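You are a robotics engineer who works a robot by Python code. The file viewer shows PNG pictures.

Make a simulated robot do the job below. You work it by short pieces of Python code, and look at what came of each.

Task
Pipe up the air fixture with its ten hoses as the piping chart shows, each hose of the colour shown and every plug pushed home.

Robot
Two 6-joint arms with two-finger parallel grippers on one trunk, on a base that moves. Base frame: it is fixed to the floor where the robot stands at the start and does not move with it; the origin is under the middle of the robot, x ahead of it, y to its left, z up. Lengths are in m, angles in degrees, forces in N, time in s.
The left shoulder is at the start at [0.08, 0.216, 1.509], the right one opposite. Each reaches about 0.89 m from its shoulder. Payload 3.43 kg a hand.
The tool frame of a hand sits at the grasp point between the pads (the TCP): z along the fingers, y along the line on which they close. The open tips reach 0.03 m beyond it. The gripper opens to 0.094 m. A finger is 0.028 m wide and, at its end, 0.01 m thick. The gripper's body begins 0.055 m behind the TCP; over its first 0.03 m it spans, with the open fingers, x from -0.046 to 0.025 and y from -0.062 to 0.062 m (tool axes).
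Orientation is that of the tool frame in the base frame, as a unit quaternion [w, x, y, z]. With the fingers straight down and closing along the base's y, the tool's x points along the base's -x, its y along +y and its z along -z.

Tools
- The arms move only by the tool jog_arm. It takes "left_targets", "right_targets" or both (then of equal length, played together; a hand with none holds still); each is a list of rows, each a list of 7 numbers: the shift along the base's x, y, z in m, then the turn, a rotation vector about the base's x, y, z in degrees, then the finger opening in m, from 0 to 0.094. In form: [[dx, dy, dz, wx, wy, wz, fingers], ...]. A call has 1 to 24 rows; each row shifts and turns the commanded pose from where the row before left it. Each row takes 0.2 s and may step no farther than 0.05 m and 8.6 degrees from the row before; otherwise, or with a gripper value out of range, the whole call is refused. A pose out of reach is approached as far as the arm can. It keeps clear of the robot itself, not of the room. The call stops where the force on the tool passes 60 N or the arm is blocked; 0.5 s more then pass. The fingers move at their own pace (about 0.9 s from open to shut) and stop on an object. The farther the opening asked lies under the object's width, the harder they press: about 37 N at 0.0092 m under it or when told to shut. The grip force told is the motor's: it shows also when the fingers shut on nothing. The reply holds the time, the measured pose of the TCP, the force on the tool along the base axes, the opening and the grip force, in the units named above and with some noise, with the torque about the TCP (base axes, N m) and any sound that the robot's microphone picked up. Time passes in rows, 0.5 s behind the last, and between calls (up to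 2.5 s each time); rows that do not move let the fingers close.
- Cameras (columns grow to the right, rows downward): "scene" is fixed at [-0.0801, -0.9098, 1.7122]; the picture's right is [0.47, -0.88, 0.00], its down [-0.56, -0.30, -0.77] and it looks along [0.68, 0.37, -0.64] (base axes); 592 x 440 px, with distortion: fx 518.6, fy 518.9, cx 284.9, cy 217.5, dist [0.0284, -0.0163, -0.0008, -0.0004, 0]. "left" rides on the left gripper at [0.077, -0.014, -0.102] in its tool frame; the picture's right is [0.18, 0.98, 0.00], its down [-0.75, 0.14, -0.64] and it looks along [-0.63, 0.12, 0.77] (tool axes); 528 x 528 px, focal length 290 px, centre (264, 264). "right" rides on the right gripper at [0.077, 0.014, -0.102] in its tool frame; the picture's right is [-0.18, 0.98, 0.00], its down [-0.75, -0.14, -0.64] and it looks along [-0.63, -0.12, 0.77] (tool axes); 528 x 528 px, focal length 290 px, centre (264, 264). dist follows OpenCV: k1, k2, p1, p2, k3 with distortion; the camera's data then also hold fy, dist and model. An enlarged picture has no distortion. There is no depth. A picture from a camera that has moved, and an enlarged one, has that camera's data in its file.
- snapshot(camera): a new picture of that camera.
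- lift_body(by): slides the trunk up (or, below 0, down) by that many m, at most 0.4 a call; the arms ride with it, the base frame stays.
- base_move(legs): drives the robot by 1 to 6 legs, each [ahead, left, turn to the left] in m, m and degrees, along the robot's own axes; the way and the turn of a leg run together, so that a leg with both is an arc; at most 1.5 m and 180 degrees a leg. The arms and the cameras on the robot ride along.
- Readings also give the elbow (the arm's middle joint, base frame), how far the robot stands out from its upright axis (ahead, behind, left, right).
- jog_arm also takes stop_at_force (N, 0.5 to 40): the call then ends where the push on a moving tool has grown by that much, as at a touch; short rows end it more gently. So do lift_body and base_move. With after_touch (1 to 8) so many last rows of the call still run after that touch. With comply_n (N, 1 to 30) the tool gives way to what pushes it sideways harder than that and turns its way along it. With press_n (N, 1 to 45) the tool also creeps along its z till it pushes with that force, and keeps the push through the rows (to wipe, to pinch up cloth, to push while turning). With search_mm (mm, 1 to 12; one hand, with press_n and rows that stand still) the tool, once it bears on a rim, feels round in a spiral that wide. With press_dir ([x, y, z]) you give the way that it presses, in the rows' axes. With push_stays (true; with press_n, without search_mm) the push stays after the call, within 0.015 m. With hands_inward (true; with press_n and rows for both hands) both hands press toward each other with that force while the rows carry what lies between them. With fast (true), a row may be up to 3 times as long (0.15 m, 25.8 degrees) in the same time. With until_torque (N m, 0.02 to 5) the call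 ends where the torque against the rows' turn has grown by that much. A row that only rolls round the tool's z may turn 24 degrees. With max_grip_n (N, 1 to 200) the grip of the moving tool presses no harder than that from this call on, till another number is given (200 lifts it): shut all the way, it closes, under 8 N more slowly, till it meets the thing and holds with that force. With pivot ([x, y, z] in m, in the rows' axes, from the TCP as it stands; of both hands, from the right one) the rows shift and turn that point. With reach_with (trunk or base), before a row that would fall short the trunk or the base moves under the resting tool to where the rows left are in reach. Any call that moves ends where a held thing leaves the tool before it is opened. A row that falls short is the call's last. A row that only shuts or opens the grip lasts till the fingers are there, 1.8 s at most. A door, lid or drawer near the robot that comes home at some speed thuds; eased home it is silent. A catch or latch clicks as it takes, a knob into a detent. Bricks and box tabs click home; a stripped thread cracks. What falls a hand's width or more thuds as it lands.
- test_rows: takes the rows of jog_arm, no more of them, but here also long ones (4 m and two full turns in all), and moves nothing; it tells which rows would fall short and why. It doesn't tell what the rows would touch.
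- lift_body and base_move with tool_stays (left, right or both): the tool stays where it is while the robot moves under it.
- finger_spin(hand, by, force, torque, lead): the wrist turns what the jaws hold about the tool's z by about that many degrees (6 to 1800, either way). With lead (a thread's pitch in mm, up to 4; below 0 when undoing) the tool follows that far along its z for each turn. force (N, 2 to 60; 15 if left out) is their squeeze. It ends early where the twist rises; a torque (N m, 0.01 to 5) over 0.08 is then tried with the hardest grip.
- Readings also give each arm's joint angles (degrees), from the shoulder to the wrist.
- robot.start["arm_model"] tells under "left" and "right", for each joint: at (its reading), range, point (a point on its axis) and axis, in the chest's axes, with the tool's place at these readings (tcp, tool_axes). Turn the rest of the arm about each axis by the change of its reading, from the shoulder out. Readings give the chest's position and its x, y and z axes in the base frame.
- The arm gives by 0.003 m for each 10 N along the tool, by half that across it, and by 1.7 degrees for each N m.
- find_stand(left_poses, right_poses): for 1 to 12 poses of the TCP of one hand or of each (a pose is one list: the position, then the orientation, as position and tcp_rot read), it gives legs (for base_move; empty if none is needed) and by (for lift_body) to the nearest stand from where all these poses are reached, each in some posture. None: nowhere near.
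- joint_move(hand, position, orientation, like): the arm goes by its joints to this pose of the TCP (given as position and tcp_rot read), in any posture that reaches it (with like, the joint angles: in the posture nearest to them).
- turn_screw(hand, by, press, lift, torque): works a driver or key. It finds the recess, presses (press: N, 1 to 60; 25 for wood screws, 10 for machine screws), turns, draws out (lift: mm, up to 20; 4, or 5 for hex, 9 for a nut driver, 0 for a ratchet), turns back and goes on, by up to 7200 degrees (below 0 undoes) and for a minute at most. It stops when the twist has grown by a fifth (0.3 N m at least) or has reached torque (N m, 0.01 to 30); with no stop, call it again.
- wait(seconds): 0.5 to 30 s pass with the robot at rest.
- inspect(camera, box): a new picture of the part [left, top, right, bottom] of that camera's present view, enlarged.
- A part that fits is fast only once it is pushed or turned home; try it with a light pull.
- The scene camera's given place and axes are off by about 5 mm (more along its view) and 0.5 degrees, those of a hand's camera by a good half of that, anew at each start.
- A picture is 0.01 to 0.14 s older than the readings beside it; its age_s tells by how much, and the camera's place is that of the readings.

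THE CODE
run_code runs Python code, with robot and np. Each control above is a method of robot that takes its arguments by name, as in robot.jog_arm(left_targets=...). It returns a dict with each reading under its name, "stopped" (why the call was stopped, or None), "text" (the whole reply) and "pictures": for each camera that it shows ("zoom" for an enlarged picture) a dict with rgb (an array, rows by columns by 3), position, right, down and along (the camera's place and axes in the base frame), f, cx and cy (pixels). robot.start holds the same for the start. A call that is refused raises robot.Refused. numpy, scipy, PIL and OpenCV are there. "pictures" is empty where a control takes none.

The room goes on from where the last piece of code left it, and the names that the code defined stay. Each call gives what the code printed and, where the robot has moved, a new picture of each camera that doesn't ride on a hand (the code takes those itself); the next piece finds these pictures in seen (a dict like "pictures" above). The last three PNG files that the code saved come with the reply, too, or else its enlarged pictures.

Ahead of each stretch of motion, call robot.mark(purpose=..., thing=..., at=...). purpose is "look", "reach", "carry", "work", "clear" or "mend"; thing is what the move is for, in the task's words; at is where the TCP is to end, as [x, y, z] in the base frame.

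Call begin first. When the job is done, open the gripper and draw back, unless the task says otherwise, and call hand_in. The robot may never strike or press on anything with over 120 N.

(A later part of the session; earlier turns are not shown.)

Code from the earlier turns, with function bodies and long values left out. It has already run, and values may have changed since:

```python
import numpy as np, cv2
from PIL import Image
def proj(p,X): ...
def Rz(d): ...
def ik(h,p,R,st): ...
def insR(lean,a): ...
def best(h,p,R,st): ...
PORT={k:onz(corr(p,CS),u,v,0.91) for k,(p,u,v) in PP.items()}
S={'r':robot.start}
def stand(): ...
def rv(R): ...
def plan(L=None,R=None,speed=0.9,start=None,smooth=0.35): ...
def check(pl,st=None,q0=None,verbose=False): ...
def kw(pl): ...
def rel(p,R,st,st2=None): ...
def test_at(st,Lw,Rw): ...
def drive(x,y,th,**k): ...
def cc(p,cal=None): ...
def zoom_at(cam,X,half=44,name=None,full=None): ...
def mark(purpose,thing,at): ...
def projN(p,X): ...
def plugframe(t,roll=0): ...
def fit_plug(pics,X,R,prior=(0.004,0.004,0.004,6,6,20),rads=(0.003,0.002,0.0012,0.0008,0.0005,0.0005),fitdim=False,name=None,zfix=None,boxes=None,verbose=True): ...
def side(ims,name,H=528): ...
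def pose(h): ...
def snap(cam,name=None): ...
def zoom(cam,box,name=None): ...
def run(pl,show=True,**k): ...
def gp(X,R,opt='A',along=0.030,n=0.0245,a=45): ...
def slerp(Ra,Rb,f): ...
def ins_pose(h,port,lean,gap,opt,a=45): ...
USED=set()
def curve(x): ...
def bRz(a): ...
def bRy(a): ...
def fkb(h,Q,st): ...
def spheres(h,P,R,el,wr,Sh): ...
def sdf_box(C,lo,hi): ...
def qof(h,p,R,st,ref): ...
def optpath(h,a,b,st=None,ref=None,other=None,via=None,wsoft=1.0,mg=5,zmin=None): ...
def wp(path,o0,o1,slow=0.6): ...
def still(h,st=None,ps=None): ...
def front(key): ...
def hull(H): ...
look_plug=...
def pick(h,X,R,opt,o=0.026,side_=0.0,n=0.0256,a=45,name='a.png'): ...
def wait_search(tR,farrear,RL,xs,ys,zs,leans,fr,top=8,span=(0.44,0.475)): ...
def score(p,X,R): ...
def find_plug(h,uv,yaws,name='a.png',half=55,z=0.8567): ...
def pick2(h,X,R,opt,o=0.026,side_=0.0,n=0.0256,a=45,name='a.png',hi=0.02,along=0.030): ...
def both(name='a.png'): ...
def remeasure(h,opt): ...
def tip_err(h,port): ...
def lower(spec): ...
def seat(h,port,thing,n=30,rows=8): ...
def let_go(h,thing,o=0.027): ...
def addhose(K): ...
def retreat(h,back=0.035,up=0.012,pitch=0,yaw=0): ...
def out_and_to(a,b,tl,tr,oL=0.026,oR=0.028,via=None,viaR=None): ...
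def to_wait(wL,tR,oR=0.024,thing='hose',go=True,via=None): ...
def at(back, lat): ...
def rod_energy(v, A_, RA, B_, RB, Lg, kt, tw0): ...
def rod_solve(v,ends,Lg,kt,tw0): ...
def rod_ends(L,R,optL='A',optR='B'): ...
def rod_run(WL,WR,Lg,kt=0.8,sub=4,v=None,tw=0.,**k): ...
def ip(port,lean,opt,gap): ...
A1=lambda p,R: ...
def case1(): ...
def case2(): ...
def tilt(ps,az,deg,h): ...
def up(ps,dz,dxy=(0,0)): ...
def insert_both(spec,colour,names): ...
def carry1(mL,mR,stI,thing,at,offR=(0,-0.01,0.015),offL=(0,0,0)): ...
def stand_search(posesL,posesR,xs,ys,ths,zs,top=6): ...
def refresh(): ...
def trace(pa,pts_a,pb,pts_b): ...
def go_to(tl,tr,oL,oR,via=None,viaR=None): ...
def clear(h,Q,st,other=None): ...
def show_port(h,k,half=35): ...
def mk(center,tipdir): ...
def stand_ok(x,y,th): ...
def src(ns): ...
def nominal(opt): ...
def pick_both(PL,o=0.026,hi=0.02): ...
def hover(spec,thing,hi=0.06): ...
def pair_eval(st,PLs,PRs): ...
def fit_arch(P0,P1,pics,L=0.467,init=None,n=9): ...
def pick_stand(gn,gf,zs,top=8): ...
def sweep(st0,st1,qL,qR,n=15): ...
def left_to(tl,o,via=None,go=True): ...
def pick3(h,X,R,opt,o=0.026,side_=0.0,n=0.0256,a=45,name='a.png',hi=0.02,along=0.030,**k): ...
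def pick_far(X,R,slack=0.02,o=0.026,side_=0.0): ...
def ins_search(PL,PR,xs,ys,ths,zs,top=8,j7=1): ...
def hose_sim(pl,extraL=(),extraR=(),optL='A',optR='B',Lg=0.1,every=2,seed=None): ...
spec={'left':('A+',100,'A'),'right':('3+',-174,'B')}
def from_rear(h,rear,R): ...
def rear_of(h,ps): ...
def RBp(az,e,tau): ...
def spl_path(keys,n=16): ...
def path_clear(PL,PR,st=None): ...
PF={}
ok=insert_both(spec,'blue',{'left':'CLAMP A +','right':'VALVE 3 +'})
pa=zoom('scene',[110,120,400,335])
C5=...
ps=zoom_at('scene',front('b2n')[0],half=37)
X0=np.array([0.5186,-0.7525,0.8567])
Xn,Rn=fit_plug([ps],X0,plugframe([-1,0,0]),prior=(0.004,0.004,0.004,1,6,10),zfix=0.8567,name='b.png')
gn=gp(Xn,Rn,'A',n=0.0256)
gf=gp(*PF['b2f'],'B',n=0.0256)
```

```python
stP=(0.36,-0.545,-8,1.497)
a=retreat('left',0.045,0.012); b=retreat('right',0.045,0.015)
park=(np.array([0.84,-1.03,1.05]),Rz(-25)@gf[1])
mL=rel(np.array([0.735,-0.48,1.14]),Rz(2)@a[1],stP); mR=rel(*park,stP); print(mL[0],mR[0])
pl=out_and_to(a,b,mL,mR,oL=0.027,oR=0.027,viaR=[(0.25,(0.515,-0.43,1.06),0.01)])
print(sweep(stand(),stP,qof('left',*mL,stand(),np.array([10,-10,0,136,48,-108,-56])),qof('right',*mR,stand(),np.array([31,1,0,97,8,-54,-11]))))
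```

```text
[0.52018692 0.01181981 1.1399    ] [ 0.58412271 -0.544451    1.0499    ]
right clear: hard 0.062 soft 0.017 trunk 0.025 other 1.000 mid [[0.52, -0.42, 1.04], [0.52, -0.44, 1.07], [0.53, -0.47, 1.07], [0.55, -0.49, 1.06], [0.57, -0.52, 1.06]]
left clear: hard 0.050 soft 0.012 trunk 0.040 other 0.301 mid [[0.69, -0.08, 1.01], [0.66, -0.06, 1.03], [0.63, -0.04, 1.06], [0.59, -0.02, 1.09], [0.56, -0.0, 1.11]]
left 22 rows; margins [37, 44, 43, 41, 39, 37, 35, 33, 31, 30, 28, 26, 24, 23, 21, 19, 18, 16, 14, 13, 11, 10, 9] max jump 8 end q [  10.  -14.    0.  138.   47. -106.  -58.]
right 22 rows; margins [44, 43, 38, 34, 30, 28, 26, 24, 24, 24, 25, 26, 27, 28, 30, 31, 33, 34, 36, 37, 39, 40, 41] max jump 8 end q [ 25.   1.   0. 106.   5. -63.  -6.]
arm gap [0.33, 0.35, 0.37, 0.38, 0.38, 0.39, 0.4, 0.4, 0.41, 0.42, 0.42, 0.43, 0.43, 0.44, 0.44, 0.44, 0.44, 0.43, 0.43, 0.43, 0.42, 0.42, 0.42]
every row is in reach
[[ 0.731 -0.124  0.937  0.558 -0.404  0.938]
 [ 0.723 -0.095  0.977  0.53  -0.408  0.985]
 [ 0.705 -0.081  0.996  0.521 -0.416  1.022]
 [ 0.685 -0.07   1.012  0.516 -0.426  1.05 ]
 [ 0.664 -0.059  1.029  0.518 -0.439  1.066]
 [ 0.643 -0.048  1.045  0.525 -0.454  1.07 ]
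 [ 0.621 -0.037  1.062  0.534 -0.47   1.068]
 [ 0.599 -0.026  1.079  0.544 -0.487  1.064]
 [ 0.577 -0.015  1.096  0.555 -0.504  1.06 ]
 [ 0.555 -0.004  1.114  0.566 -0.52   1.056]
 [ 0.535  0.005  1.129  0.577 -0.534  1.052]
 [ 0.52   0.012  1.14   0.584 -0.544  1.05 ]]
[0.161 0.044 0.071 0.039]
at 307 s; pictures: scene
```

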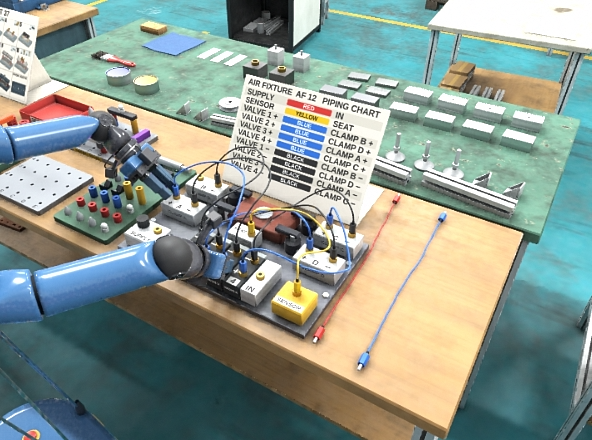

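```python
mark('clear','blue hose',mL[0]); r=run(pl); both(); zoom('scene',[110,120,400,335],'b.png')
if not r['stopped'] and max(np.abs(r['left_contact_force']).max(),np.abs(r['right_contact_force']).max())<3:
    mark('reach','blue hose',gn[0]); r=drive(*stP[:3])
    tl=up(gn,0.035); print([round(float(best('left',*up(gn,dz),stand())),1) for dz in(0,0.035)]); pl=left_to(tl,0.027)
```

```text
t 312.2 stopped None stand [  0.142  -0.025 -12.252   1.497]
   left [0.5201, 0.0118, 1.14] F [0.4, 0.0, -0.1] T [-0.02, 0.0, -0.03] w 0.0275 g 0.0
   right [0.5838, -0.5448, 1.0484] F [-1.0, -0.2, -0.2] T [-0.03, 0.01, 0.01] w 0.0273 g 0.1
  > left joints allow a turn about the tool's z of: [110.0, -230.0]
  > right joints allow a turn about the tool's z of: [170.0, -160.0]
  > stops so far: 1, the hardest at 66 N
   est left [0.5201 0.0116 1.1393] err [-0.1 -0.2 -0.6] [-0.01  0.02 -0.02]
   est right [ 0.5839 -0.5445  1.0492] err [-0.2 -0.  -0.7] [-0.24  0.16 -0.06]
t 315.6 stopped None stand [ 0.357 -0.544 -8.094  1.498]
   left [0.7322, -0.4802, 1.1408] F [0.1, 0.0, -0.6] T [-0.01, 0.02, 0.01] w 0.0275 g 0.0
   right [0.8363, -1.0304, 1.0504] F [-0.1, -0.1, 0.8] T [0.03, 0.02, -0.03] w 0.0273 g 0.1
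  > stops so far: 1, the hardest at 66 N
[12.7, 16.0]
left clear: hard 0.049 soft 0.020 trunk 0.029 other 0.070 mid [[0.71, -0.53, 1.1], [0.69, -0.58, 1.06], [0.66, -0.63, 1.03], [0.62, -0.68, 0.99], [0.59, -0.72, 0.95]]
left 15 rows; margins [9, 10, 10, 10, 9, 8, 7, 6, 5, 5, 6, 7, 9, 12, 14, 16] max jump 10 end q [-53.  23.   0.  52.  38. -99.  58.]
every row is in reach
[[0.732, -0.48, 1.139], [0.716, -0.519, 1.108], [0.697, -0.56, 1.076], [0.673, -0.603, 1.044], [0.646, -0.646, 1.013], [0.617, -0.685, 0.981], [0.587, -0.72, 0.949], [0.56, -0.746, 0.925]]
at 316 s; pictures: scene, a.png, b.png
```

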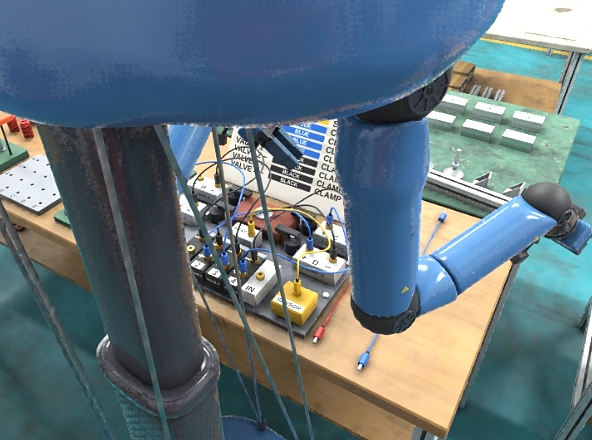

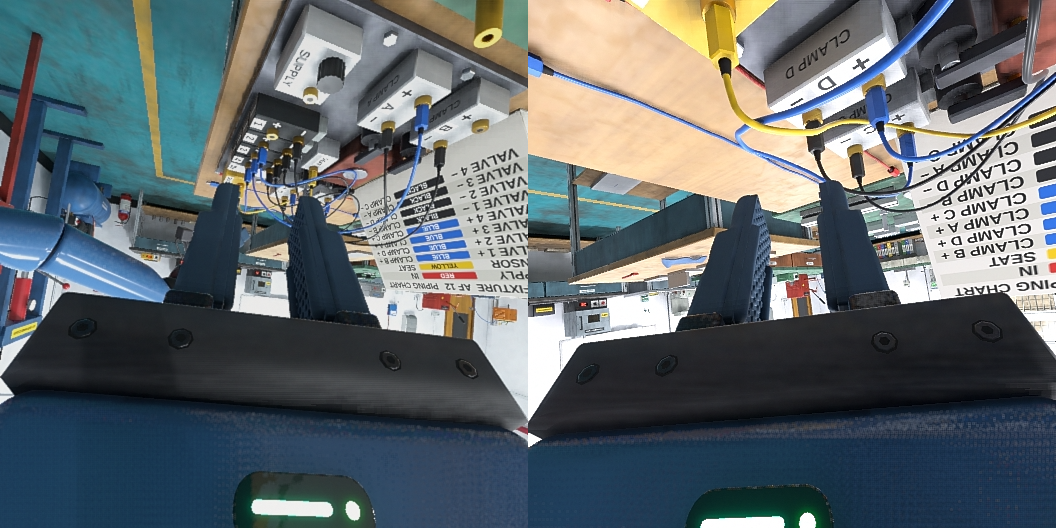

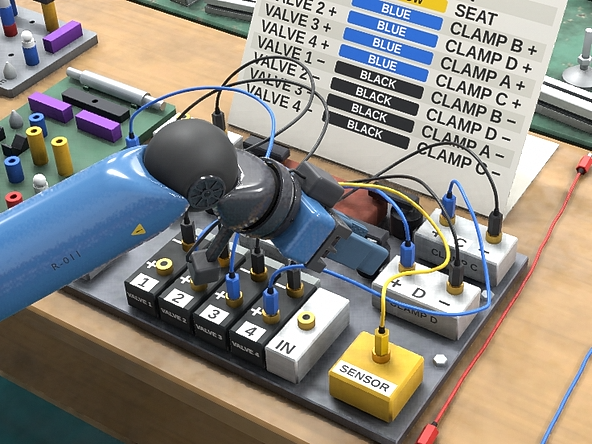

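```python
r=run(pl); both('c.png')
if not r['stopped']:
    Xn,Rn=look_plug('left',Xn,Rn,name='b.png'); mark('reach','blue hose',gp(Xn,Rn,'A',n=0.0256)[0]); ok=pick3('left',Xn,Rn,'A',o=0.027)
```

```text
t 319.0 stopped None stand [ 0.358 -0.547 -8.106  1.498]
   left [0.5484, -0.7573, 0.9167] F [-0.4, -0.6, 0.1] T [0.0, 0.0, 0.01] w 0.0275 g 0.1
   right [0.8368, -1.0338, 1.0485] F [0.2, -0.1, 0.2] T [0.0, 0.03, -0.01] w 0.0273 g 0.1
  > left joints allow a turn about the tool's z of: [230.0, -110.0]
  > stops so far: 1, the hardest at 66 N
   est left [ 0.5487 -0.7566  0.9174] err [-0.4 -2.   0.1] [0.06 0.09 0.  ]
fit [ 0.5197 -0.7533  0.8567] axis [-1.     0.016  0.001] shift(plug axes) [-0.7 -0.  -0.6] [-0.   0.1  0.2] sd [0.03 0.05 0.09] [0.5 0.1 0.6] inl [(241, 0.87)] 
t 320.0 stopped None stand [ 0.358 -0.547 -8.106  1.498]
   left [0.551, -0.7521, 0.8837] F [-0.3, -0.1, 0.7] T [-0.01, 0.02, -0.01] w 0.0275 g 0.0
   right [0.8367, -1.0335, 1.0487] F [-0.3, 1.0, 0.1] T [0.0, -0.02, 0.02] w 0.0273 g 0.1
  > left joints allow a turn about the tool's z of: [220.0, -120.0]
  > stops so far: 1, the hardest at 66 N
   est left [ 0.5499 -0.7533  0.8827] err [0.2 0.5 0.4] [-0.    0.03 -0.05]
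fit [ 0.5193 -0.7539  0.8564] axis [-1.     0.016 -0.   ] shift(plug axes) [ 0.7 -0.3  0.5] [ 0.1  0.1 -0.2] sd [0.04 0.31 0.1 ] [0.7 0.1 0.5] inl [(265, 0.93)] 
t 320.5 stopped None stand [ 0.358 -0.547 -8.106  1.498]
   left [0.5512, -0.7524, 0.8835] F [0.6, 0.1, 0.0] T [-0.01, -0.02, 0.01] w 0.0144 g 36.7
   right [0.8367, -1.0335, 1.0487] F [0.2, -0.3, -0.3] T [0.03, -0.02, 0.04] w 0.0273 g 0.1
  > left joints allow a turn about the tool's z of: [220.0, -120.0]
  > stops so far: 1, the hardest at 66 N
fit [ 0.5191 -0.7526  0.8563] axis [-1.     0.019  0.002] shift(plug axes) [0.1 0.1 0.2] [ 0.1  0.1 -0. ] sd [0.06 0.4  0.13] [1.  0.2 0.8] inl [(126, 0.92)] 
in tool left [0.0032 0.0001 0.0406] axis [0.708 0.001 0.706] u [-0.  1. -0.]
at 321 s; pictures: scene, c.png, b.png, a.png
```

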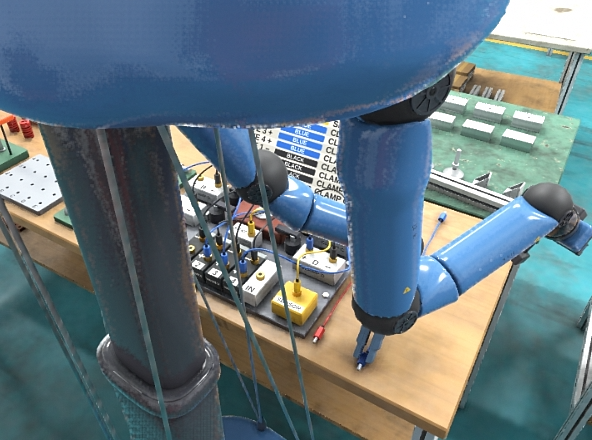

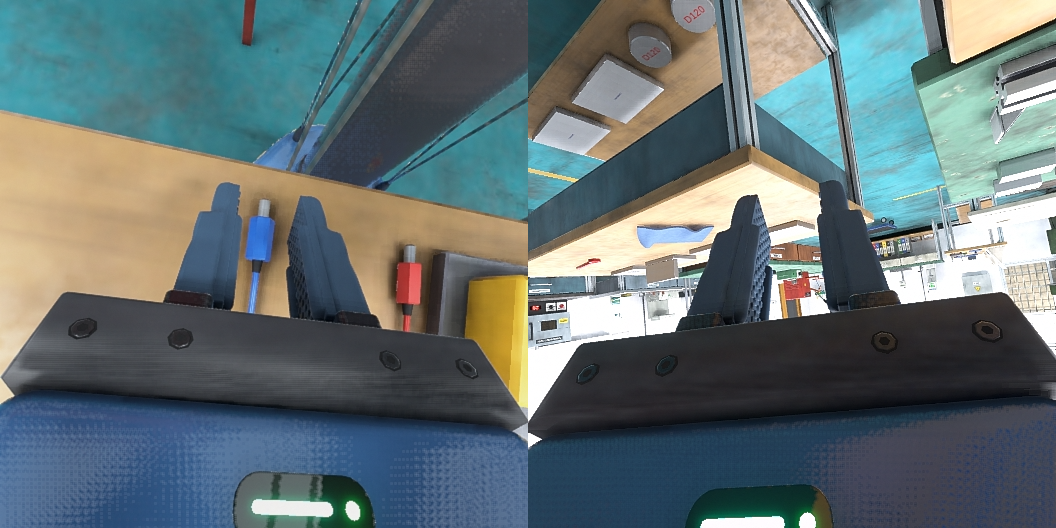

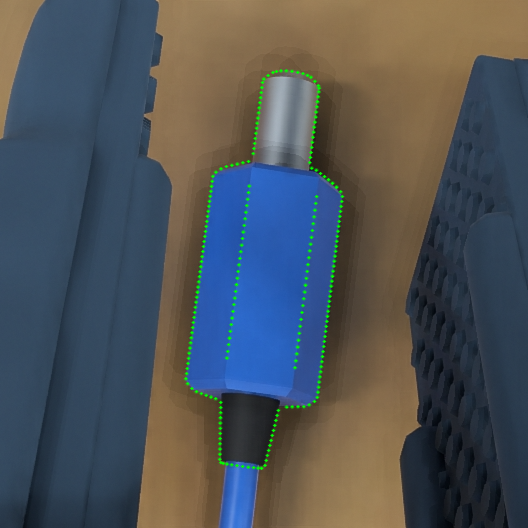

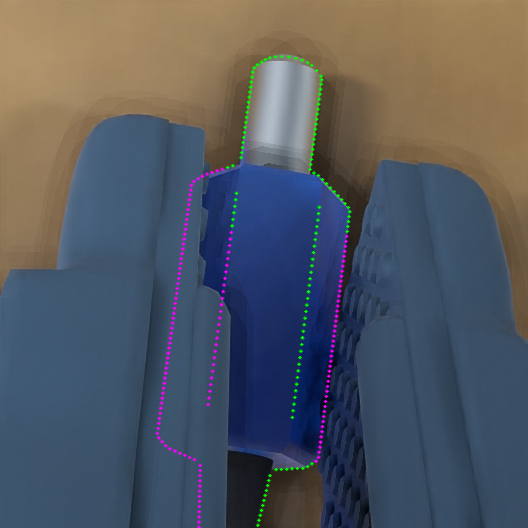

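```python
pL,RL=pose('left'); Xf,Rf=PF['b2f']; tR=up(gp(Xf+[-0.005,0.003,0],Rz(-12)@Rf,'B',n=0.0256),0.07)
wL=(np.array([0.645,-0.612,1.05]),slerp(RL,insR(110,45),0.8)); print(np.linalg.norm(rear_of('left',wL)-(Xf-0.0355*Rf[:,2])))
pl=to_wait(wL,tR,oR=0.027,thing='blue hose',go=False,via=[(0.17,pL+[0.012,0.003,0.033],0.005),(0.55,np.array([0.61,-0.70,1.0]),0.01)])
print([round(float(np.linalg.norm(rear_of('left',p[:2])-(Xf-0.0355*Rf[:,2]))),3) for p in pl['left'][1]])
```

```text
0.42952579985068734
left clear: hard 0.023 soft 0.039 trunk 0.022 other 1.000 mid [[0.56, -0.75, 0.92], [0.58, -0.73, 0.96], [0.61, -0.71, 0.99], [0.62, -0.68, 1.02], [0.63, -0.64, 1.03]]
right clear: hard 0.084 soft 0.085 trunk 0.094 other 0.045 mid [[0.87, -1.0, 1.03], [0.91, -0.96, 1.02], [0.94, -0.92, 1.0], [0.97, -0.87, 0.99], [1.0, -0.82, 0.97]]
left 12 rows; margins [15, 19, 16, 14, 12, 10, 10, 11, 14, 17, 22, 19, 16] max jump 14 end q [-40. -19.   0. 131.  12. -85.  -5.]
right 12 rows; margins [41, 44, 46, 49, 52, 56, 59, 60, 56, 51, 46, 42, 37] max jump 5 end q [-13.  21.   0.  62. -21. -41.  30.]
arm gap [0.22, 0.19, 0.16, 0.15, 0.14, 0.14, 0.14, 0.15, 0.16, 0.16, 0.17, 0.17, 0.17]
every row is in reach
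[0.465, 0.457, 0.449, 0.44, 0.431, 0.424, 0.419, 0.417, 0.416, 0.418, 0.421, 0.425, 0.43]
at 321 s; pictures: scene
```

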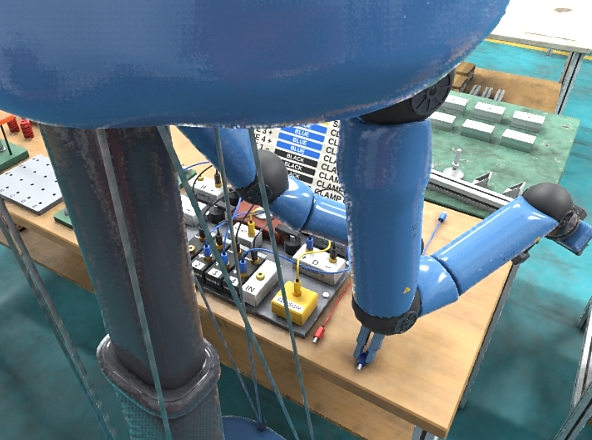

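```python
mark('reach','blue hose',tR[0]-[0,0,0.07]); r=run(pl); both(); zoom('scene',[330,160,490,279],'b.png')
f=snap('right'); uv=proj(cc(f),Xf-0.0137*Rf[:,2]); print(uv)
Xf,Rf=find_plug('right',uv,[0,-8,-16,-24],name='c.png')
```

```text
t 323.4 stopped None stand [ 0.359 -0.545 -8.106  1.498]
   left [0.6458, -0.6128, 1.0517] F [0.6, 0.4, -0.1] T [0.01, 0.02, -0.03] w 0.0143 g 37.2
   right [1.0197, -0.7608, 0.9523] F [-0.2, -0.7, -0.4] T [0.04, -0.03, 0.01] w 0.0273 g 0.0
  > left joints allow a turn about the tool's z of: [160.0, -170.0]
  > right joints allow a turn about the tool's z of: [140.0, -200.0]
  > stops so far: 1, the hardest at 66 N
   est left [ 0.6454 -0.6122  1.0506] err [ 0.4 -0.2  0.6] [-0.13 -0.07 -0.15]
   est right [ 1.0201 -0.7617  0.9524] err [-0.5  1.   0.1] [ 0.05 -0.04  0.05]
[236.62736119  78.54454659]
[(38.0, -16.8), (38.0, -16.8), (38.0, -16.8), (20.3, -11.9)]
fit [ 1.0608 -0.7746  0.8567] axis [ 0.957 -0.289 -0.001] shift(plug axes) [-0.  0. -0.] [ 0. -0.  0.] sd [0.04 0.05 0.14] [0.3 0.1 0.6] inl [(205, 0.98)]
at 323 s; pictures: scene, a.png, b.png, c.png
```

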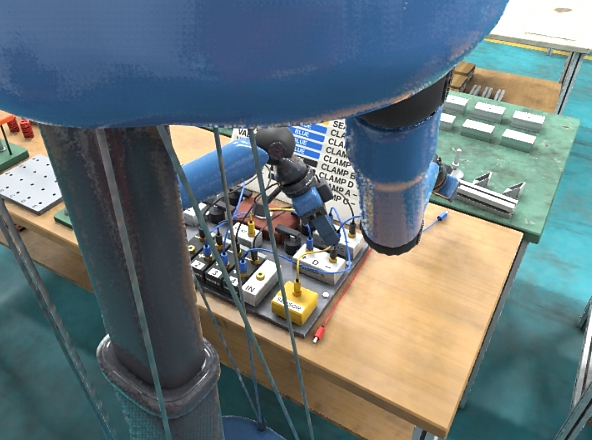

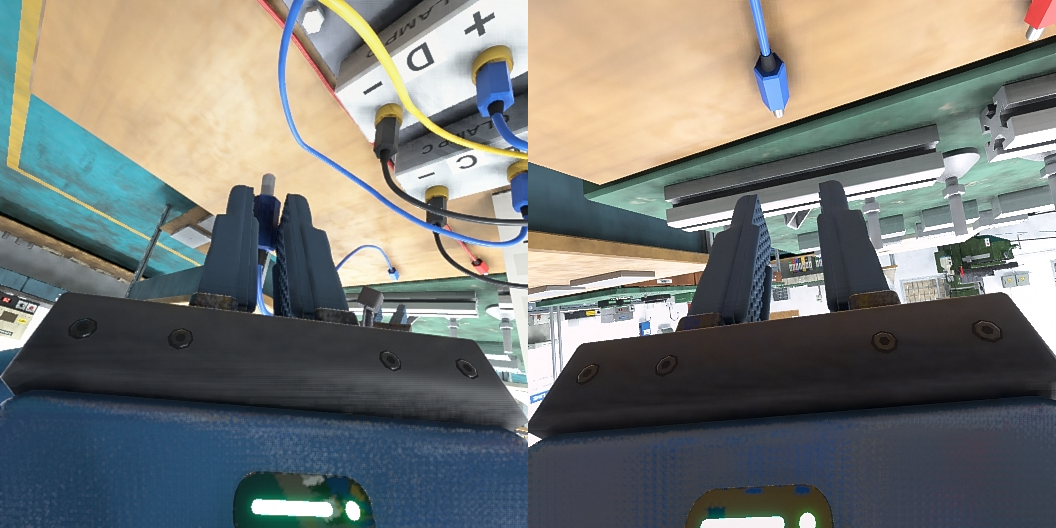

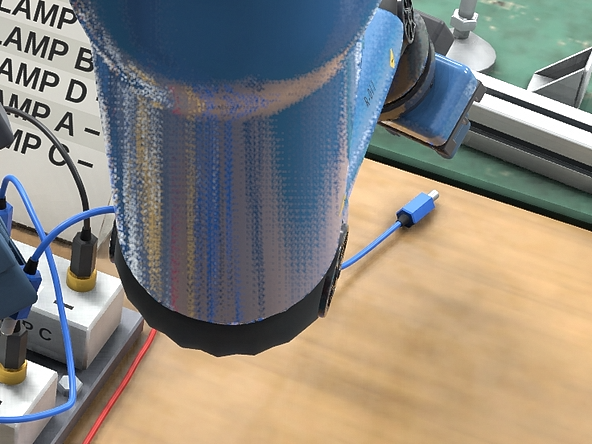

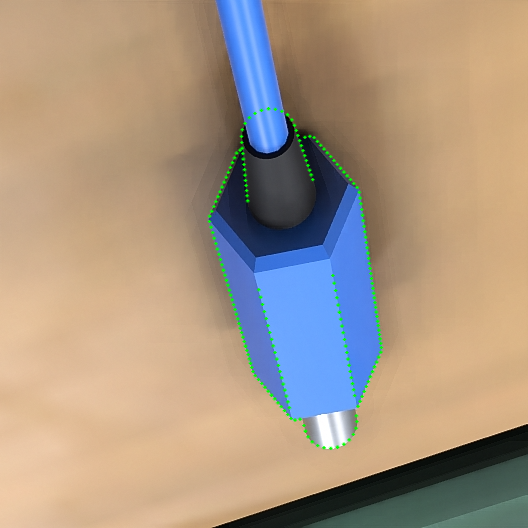

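```python
ok=pick_far(Xf,Rf,slack=0.012,o=0.027)
if ok is not None:
  for lr in(-165,-175):
    iL=ins_pose('left','B+',100,0.02,'A'); iR=ins_pose('right','1+',lr,0.02,'B')
    o=ins_search([up(iL,-0.032),up(iL,0.16,(-0.06,0.02))],[up(iR,-0.032),up(iR,0.12)],[0.14,0.18,0.22,0.26],np.arange(-0.2,0.2,0.04),[-20,-15,-10,-5,0],[1.498],top=6)
```

```text
t 324.5 stopped None stand [ 0.359 -0.546 -8.106  1.498]
   left [0.6568, -0.6153, 1.0446] F [-0.1, -0.8, -0.5] T [-0.01, 0.0, 0.0] w 0.0143 g 36.8
   right [1.0299, -0.7657, 0.881] F [-0.5, -0.6, -0.4] T [-0.01, 0.0, -0.04] w 0.0273 g 0.0
  > left joints allow a turn about the tool's z of: [160.0, -170.0]
  > right joints allow a turn about the tool's z of: [110.0, -230.0]
  > stops so far: 1, the hardest at 66 N
   est left [ 0.6559 -0.616   1.0451] err [ 0.2  0.2 -0.7] [-0.02  0.02 -0.02]
   est right [ 1.0315 -0.7658  0.8822] err [-0.6  0.2 -0.1] [-0.01 -0.14  0.  ]
fit [ 1.0608 -0.7739  0.8571] axis [ 0.957 -0.291 -0.   ] shift(plug axes) [ 0.7  0.4 -0.2] [-0.  -0.1  0.2] sd [0.07 0.14 0.64] [0.4 0.2 0.6] inl [(144, 0.92)] 
t 325.9 stopped None stand [ 0.358 -0.546 -8.106  1.498]
   left [0.657, -0.6154, 1.0446] F [-1.0, 0.3, 0.1] T [-0.02, 0.0, 0.02] w 0.0143 g 37.0
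   right [1.0313, -0.7652, 0.8827] F [0.0, -1.4, 0.6] T [0.0, -0.01, 0.0] w 0.0144 g 36.6
  > right joints allow a turn about the tool's z of: [110.0, -230.0]
  > stops so far: 1, the hardest at 66 N
fit [ 1.0605 -0.7744  0.8578] axis [ 0.957 -0.288  0.005] shift(plug axes) [-0.   0.8 -0.1] [-0.1  0.  -0.1] sd [0.13 0.2  0.85] [0.5 0.2 0.8] inl [(89, 0.87)] 
in tool right [-0.0042 -0.      0.0389] axis [-0.709  0.     0.706] u [0. 1. 0.]
17.0 [  0.26    0.16  -20.      1.498] [21. 35. 37. 17.] [-19.  30.   0.  45.  40. -46. -62.] [ 40.  -4.   0.  93.  44. -78. 100.] 0.068
16.5 [  0.22    0.12  -20.      1.498] [17. 32. 44. 23.] [-13.  33.   0.  41.  44. -49. -69.] [ 30.  -6.   0.  94.  43. -71. 107.] 0.059
15.0 [  0.18   -0.08  -20.      1.498] [32. 16. 26. 15.] [ 10.  23.   0.  56.  46. -69. -83.] [-11. -17.   0. 104.  24. -47. 146.] 0.057
14.6 [  0.18   -0.08  -15.      1.498] [25. 18. 28. 15.] [  4.  28.   0.  50.  46. -66. -84.] [ -4. -20.   0. 106.  25. -47. 144.] 0.052
14.5 [  0.18   -0.04  -20.      1.498] [29. 20. 37. 19.] [  5.  25.   0.  53.  45. -65. -80.] [ -2. -15.   0. 103.  30. -52. 135.] 0.048
14.3 [  0.18    0.04  -20.      1.498] [18. 27. 49. 24.] [ -3.  32.   0.  42.  46. -56. -77.] [ 13. -10.   0.  98.  37. -60. 121.] 0.048
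13.7 [  0.18    0.    -20.      1.498] [24. 23. 28. 16.] [  1.  28.   0.  49.  45. -60. -78.] [  1. -15.   0. 103.  25. -48. 144.] 0.046
13.3 [  0.26    0.16  -20.      1.498] [21. 35. 45. 24.] [-19.  30.   0.  45.  40. -46. -62.] [ 38.  -9.   0.  97.  42. -70. 109.] 0.044
12.7 [  0.18    0.04  -20.      1.498] [18. 27. 37. 21.] [ -3.  32.   0.  42.  46. -56. -77.] [  9. -13.   0. 101.  30. -52. 135.] 0.042
12.6 [  0.22    0.12  -20.      1.498] [17. 32. 49. 23.] [-13.  33.   0.  41.  44. -49. -69.] [ 27. -10.   0.  98.  39. -63. 118.] 0.042
11.3 [  0.22    0.    -20.      1.498] [38. 22. 33. 13.] [ -1.  20.   0.  62.  43. -63. -73.] [  5. -21.   0. 107.  28. -49. 139.] 0.038
11.0 [  0.22   -0.04  -20.      1.498] [41. 19. 21. 11.] [  4.  17.   0.  66.  44. -67. -76.] [ -5. -23.   0. 108.  20. -44. 151.] 0.055
at 326 s; pictures: scene, b.png, a.png
```

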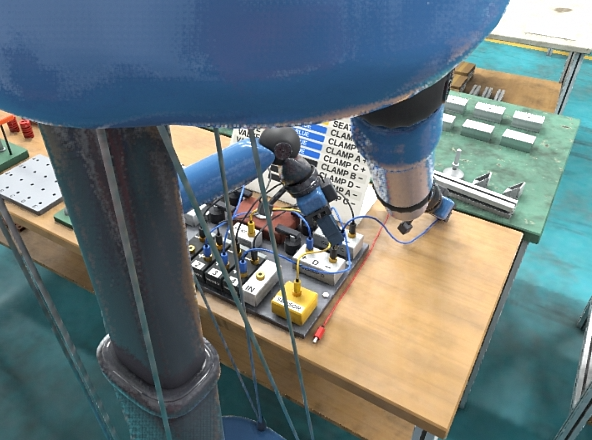

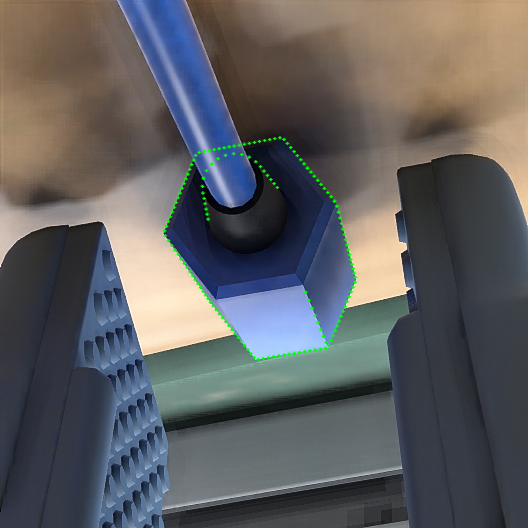

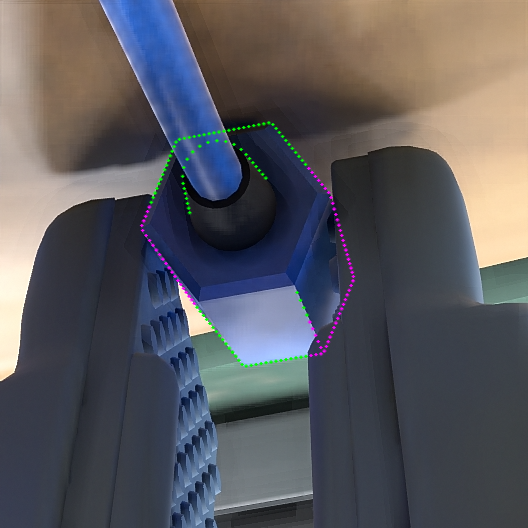

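```python
stI=(0.18,-0.04,-18,1.498); spec={'left':('B+',100,'A'),'right':('1+',-167,'B')}
iL=ins_pose('left','B+',100,0.02,'A'); iR=ins_pose('right','1+',-167,0.02,'B'); pL,RL=pose('left'); pR,RR=pose('right')
mL=tilt(up(iL,0.172,(-0.095,0.015)),-40,10,'left'); mR=tilt(up(iR,0.125,(-0.005,-0.06)),-40,12,'right'); tl=rel(*mL,stI); tr=rel(*mR,stI)
print(rear_of('left',(pL,RL)),rear_of('right',(pR,RR)),rear_of('left',tl),rear_of('right',tr),[(tau,round(np.degrees(np.linalg.norm(rv(RBp(75,90,tau)@tr[1].T))))) for tau in(-70,-60,-50,-40)])
PR=spl_path([(0,(pR,RR)),(0.33,from_rear('right',(1.005,-0.795,0.97),RBp(147,38,-8))),(0.68,from_rear('right',(0.925,-0.855,1.06),RBp(103,70,-30))),(1,tr)])
PL=spl_path([(0,(pL,RL)),(0.33,from_rear('left',(0.70,-0.615,1.075),slerp(RL,tl[1],0.2))),(0.68,from_rear('left',(0.805,-0.575,1.125),slerp(RL,tl[1],0.65))),(1,tl)])
path_clear(PL,PR); pl=plan(L=wp(PL,0,0),R=wp(PR,0,0)); check(pl); t=robot.test_rows(**{k:v[:24] for k,v in kw(pl).items()})['text']; print(t)
Xs=hose_sim(pl,[rel(*iL,stI)],[rel(*iR,stI)],every=3)
print(sweep(stand(),stI,ik('left',*mL,stI)[0][0],ik('right',*mR,stI)[0][0]),test_at(stI,[mL,iL,up(iL,-0.032)],[rel(*PR[8],stand(),stI),mR,iR,up(iR,-0.032)][1:]))
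```

```text
[ 0.66978341 -0.6389068   1.04169637] [ 1.026532   -0.76412696  0.8576648 ] [ 0.93293051 -0.55429548  1.15139603] [ 0.81905339 -0.80215402  1.10415499] [(-70, 21), (-60, 14), (-50, 12), (-40, 17)]
hard L 0.023 R 0.040 soft L 0.049 R 0.088 trunk 0.059 0.067 other 0.089
left 23 rows; margins [18, 17, 17, 16, 15, 15, 14, 14, 14, 15, 15, 15, 13, 12, 11, 10, 9, 9, 9, 9, 9, 9, 9, 10] max jump 3 end q [  -0.   19.    0.  105.   37. -105.  -43.]
right 23 rows; margins [3, 14, 18, 19, 19, 20, 22, 25, 27, 24, 21, 19, 17, 16, 15, 15, 14, 15, 15, 16, 16, 17, 19, 20] max jump 20 end q [ 14.  -4.   0. 124.  32. -95. 149.]
arm gap [0.17, 0.18, 0.2, 0.22, 0.23, 0.25, 0.26, 0.27, 0.28, 0.29, 0.3, 0.31, 0.33, 0.34, 0.35, 0.35, 0.34, 0.33, 0.32, 0.32, 0.31, 0.31, 0.31, 0.31]
every row is in reach
1 span 0.415 tw 0.37 hands 0.054 0.032 [[0.75, -0.68, 1.05], [0.82, -0.71, 0.94], [0.92, -0.74, 0.88]]
4 span 0.390 tw -0.16 hands 0.054 0.065 [[0.75, -0.69, 1.07], [0.8, -0.73, 0.97], [0.92, -0.75, 0.93]]
7 span 0.361 tw -0.60 hands 0.053 0.063 [[0.74, -0.69, 1.11], [0.78, -0.76, 1.02], [0.9, -0.78, 1.0]]
10 span 0.339 tw -0.49 hands 0.051 0.059 [[0.74, -0.67, 1.14], [0.76, -0.77, 1.07], [0.88, -0.8, 1.05]]
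13 span 0.323 tw -0.16 hands 0.048 0.050 [[0.76, -0.65, 1.18], [0.76, -0.76, 1.13], [0.86, -0.82, 1.1]]
16 span 0.303 tw 0.12 hands 0.043 0.041 [[0.8, -0.62, 1.21], [0.77, -0.74, 1.19], [0.85, -0.82, 1.14]]
19 span 0.281 tw 0.68 hands 0.051 0.061 [[0.96, -0.6, 1.19], [1.01, -0.71, 1.15], [0.94, -0.81, 1.14]]
22 span 0.277 tw 0.37 hands 0.052 0.061 [[0.98, -0.61, 1.2], [1.0, -0.73, 1.16], [0.91, -0.81, 1.15]]
23 span 0.280 tw 0.27 hands 0.052 0.061 [[0.99, -0.62, 1.2], [1.0, -0.73, 1.16], [0.9, -0.81, 1.15]]
24 span 0.289 tw -0.71 hands 0.052 0.059 [[1.04, -0.61, 1.05], [0.99, -0.73, 1.05], [0.87, -0.75, 1.05]]
[0.023 0.035 0.119 0.038] every row is in reach
at 326 s; pictures: scene
```

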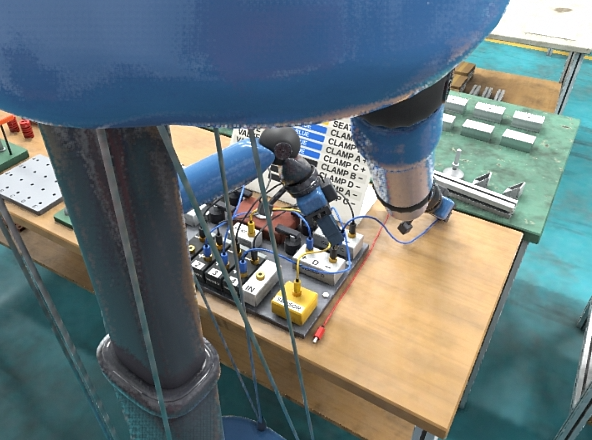

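```python
mark('carry','blue hose',iL[0]); r=run(pl); both()
fs=snap('scene'); im=fs['rgb'].copy()
for u,v in projN(cc(fs),Xs[-2]): cv2.circle(im,(int(u),int(v)),1,(255,0,0),-1)
Image.fromarray(cv2.resize(im[60:260,330:590],None,fx=3,fy=3,interpolation=cv2.INTER_CUBIC)).save('b.png')
```

```text
t 331.1 stopped None stand [ 0.358 -0.546 -8.106  1.498]
   left [0.9243, -0.5293, 1.1501] F [0.4, 0.7, -0.5] T [-0.03, 0.04, 0.0] w 0.0143 g 36.7
   right [0.796, -0.8109, 1.1021] F [0.2, -1.0, -1.0] T [0.04, 0.03, -0.01] w 0.0145 g 37.3
  > left joints allow a turn about the tool's z of: [130.0, -210.0]
  > right joints allow a turn about the tool's z of: [20.0, -320.0]
  > stops so far: 1, the hardest at 66 N
   est left [ 0.9235 -0.5292  1.1497] err [ 0.  -0.1 -0.6] [0.15 0.14 0.2 ]
   est right [ 0.7963 -0.811   1.1024] err [0.5 0.4 0.2] [ 0.07 -0.01  0.08]
at 331 s; pictures: scene, a.png, b.png
```

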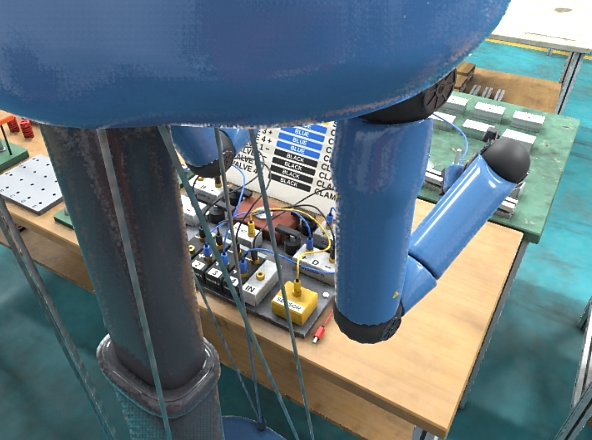

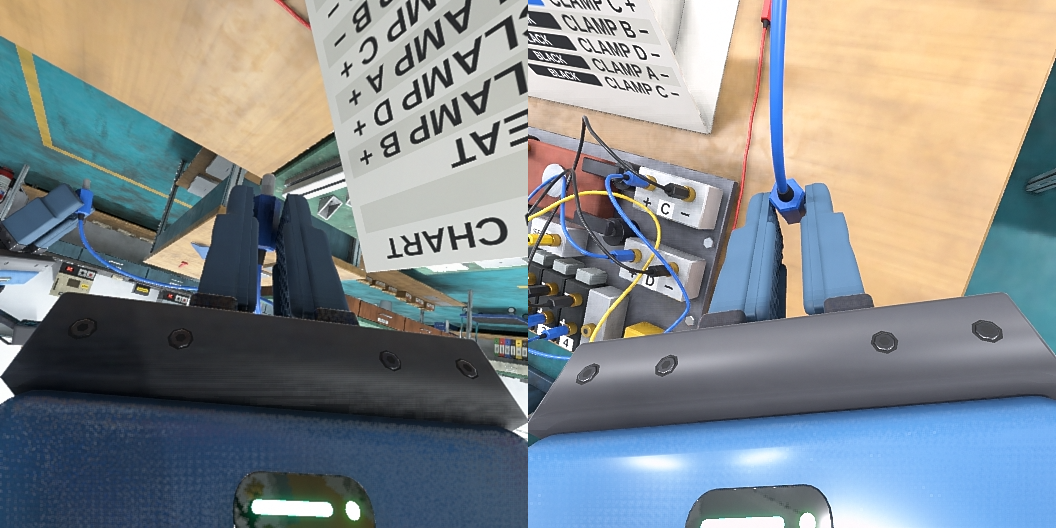

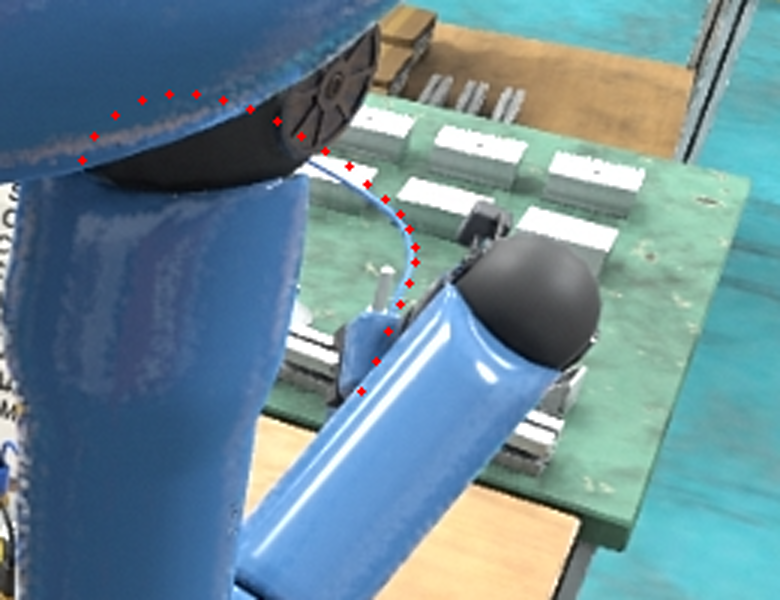

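```python
r=drive(*stI[:3]); both(); zoom('scene',[110,100,400,315],'b.png')
pL,RL=pose('left'); pR,RR=pose('right')
PL=spl_path([(0,(pL,RL)),(0.55,(iL[0]+[-0.012,0.012,0.095],slerp(RL,iL[1],0.8))),(1,iL)]); PR=spl_path([(0,(pR,RR)),(0.55,(iR[0]+[-0.008,0.0,0.075],slerp(RR,iR[1],0.8))),(1,iR)])
path_clear(PL,PR); pl=plan(L=wp(PL,0,0,0.45),R=wp(PR,0,0,0.45)); check(pl); print(robot.test_rows(**kw(pl))['text']); print(np.round([np.r_[a[0],b[0]] for a,b in zip(pl['left'][1],pl['right'][1])],3))
```

```text
t 335.3 stopped None stand [  0.182  -0.04  -18.096   1.498]
   left [0.7417, -0.1215, 1.1509] F [0.3, -0.4, -0.5] T [0.01, -0.02, 0.0] w 0.0143 g 37.1
   right [0.5659, -0.3773, 1.1026] F [0.1, -0.8, -0.5] T [0.07, 0.01, 0.01] w 0.0144 g 36.9
  > stops so far: 1, the hardest at 66 N
hard L 0.032 R 0.011 soft L 0.038 R 0.015 trunk 0.144 0.043 other 0.242
left 6 rows; margins [10, 17, 24, 31, 37, 42, 36] max jump 9 end q [  3.  25.   0.  61.  43. -69. -75.]
right 6 rows; margins [20, 21, 22, 24, 27, 29, 31] max jump 9 end q [ -0. -18.   0. 110.  26. -55. 141.]
arm gap [0.31, 0.31, 0.32, 0.32, 0.32, 0.32, 0.32]
every row is in reach
[[ 0.741 -0.121  1.15   0.567 -0.377  1.103]
 [ 0.772 -0.12   1.124  0.562 -0.351  1.086]
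 [ 0.799 -0.12   1.095  0.559 -0.328  1.067]
 [ 0.817 -0.121  1.062  0.559 -0.314  1.043]
 [ 0.827 -0.125  1.027  0.561 -0.31   1.016]
 [ 0.83  -0.129  0.998  0.563 -0.31   0.993]
 [ 0.831 -0.132  0.975  0.566 -0.312  0.975]]
at 335 s; pictures: scene, a.png, b.png
```

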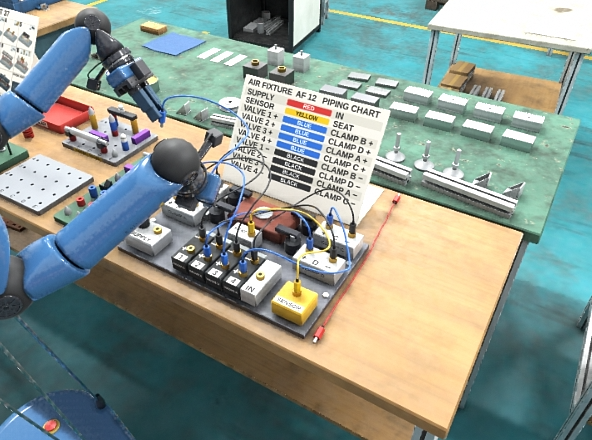

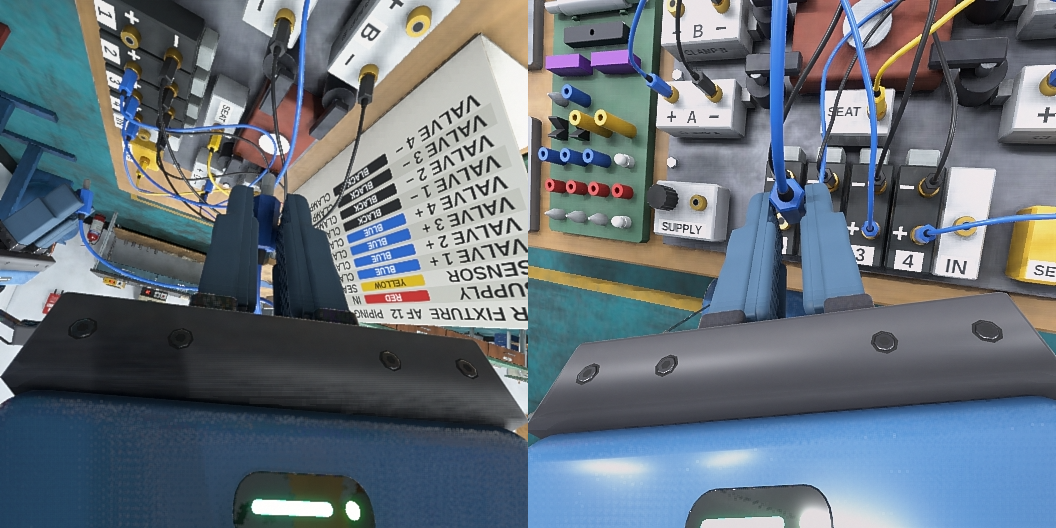

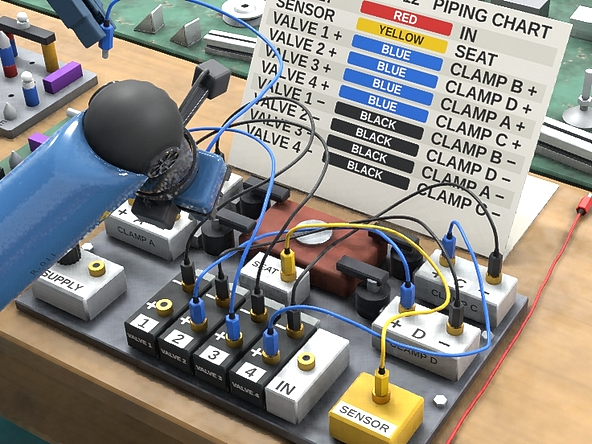

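```python
mark('carry','blue hose',iL[0]); r=run(pl); vis=[]
if not r['stopped']:
    for h,s in spec.items(): remeasure(h,s[2]); vis+=S['vis']+[show_port(h,s[0])]
    side(vis,'c.png',H=400); both(); zoom('scene',[110,120,400,335],'b.png')
```

```text
t 337.0 stopped None stand [  0.182  -0.039 -18.089   1.498]
   left [0.8299, -0.131, 0.9768] F [-0.3, -0.4, -0.4] T [0.01, 0.01, 0.0] w 0.0143 g 36.4
   right [0.5627, -0.3114, 0.9736] F [-0.3, -0.2, -0.1] T [0.01, -0.04, 0.0] w 0.0144 g 37.2
  > left joints allow a turn about the tool's z of: [90.0, -240.0]
  > right joints allow a turn about the tool's z of: [30.0, -310.0]
  > stops so far: 1, the hardest at 66 N
   est left [ 0.83   -0.1308  0.9757] err [-0.6  1.   0.3] [-0.08 -0.03 -0.04]
   est right [ 0.5646 -0.3117  0.9744] err [-1.   0.6 -0.5] [-0.01  0.03  0.09]
localize left [-0.9  0.6 -0.4] [ 0.01  0.01 -0.  ] {'B+': 0.3}
fit [ 0.8337 -0.1566  0.9445] axis [-0.004  0.003 -1.   ] shift(plug axes) [-0.1  0.1 -0.1] [ 0.3 -0.2  0.1] sd [0.05 0.33 0.12] [0.8 0.2 0.8] inl [(124, 0.9)] 
in tool left [ 0.003  -0.      0.0406] axis [ 0.711 -0.003  0.703] u [0. 1. 0.]
localize right [-0.1  0.4  0.1] [ 0.01 -0.    0.01] {'SUPPLY': 0.1}
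fit [ 0.5883 -0.3056  0.9441] axis [-0.007 -0.001 -1.   ] shift(plug axes) [-0.   0.1 -0. ] [-0.4 -0.  -0.8] sd [0.12 0.13 0.47] [0.3 0.3 0.8] inl [(85, 0.94)] 
in tool right [-0.0042 -0.0001  0.0388] axis [-0.713 -0.001  0.701] u [0.01 1.   0.01]
at 337 s; pictures: scene, c.png, a.png, b.png
```

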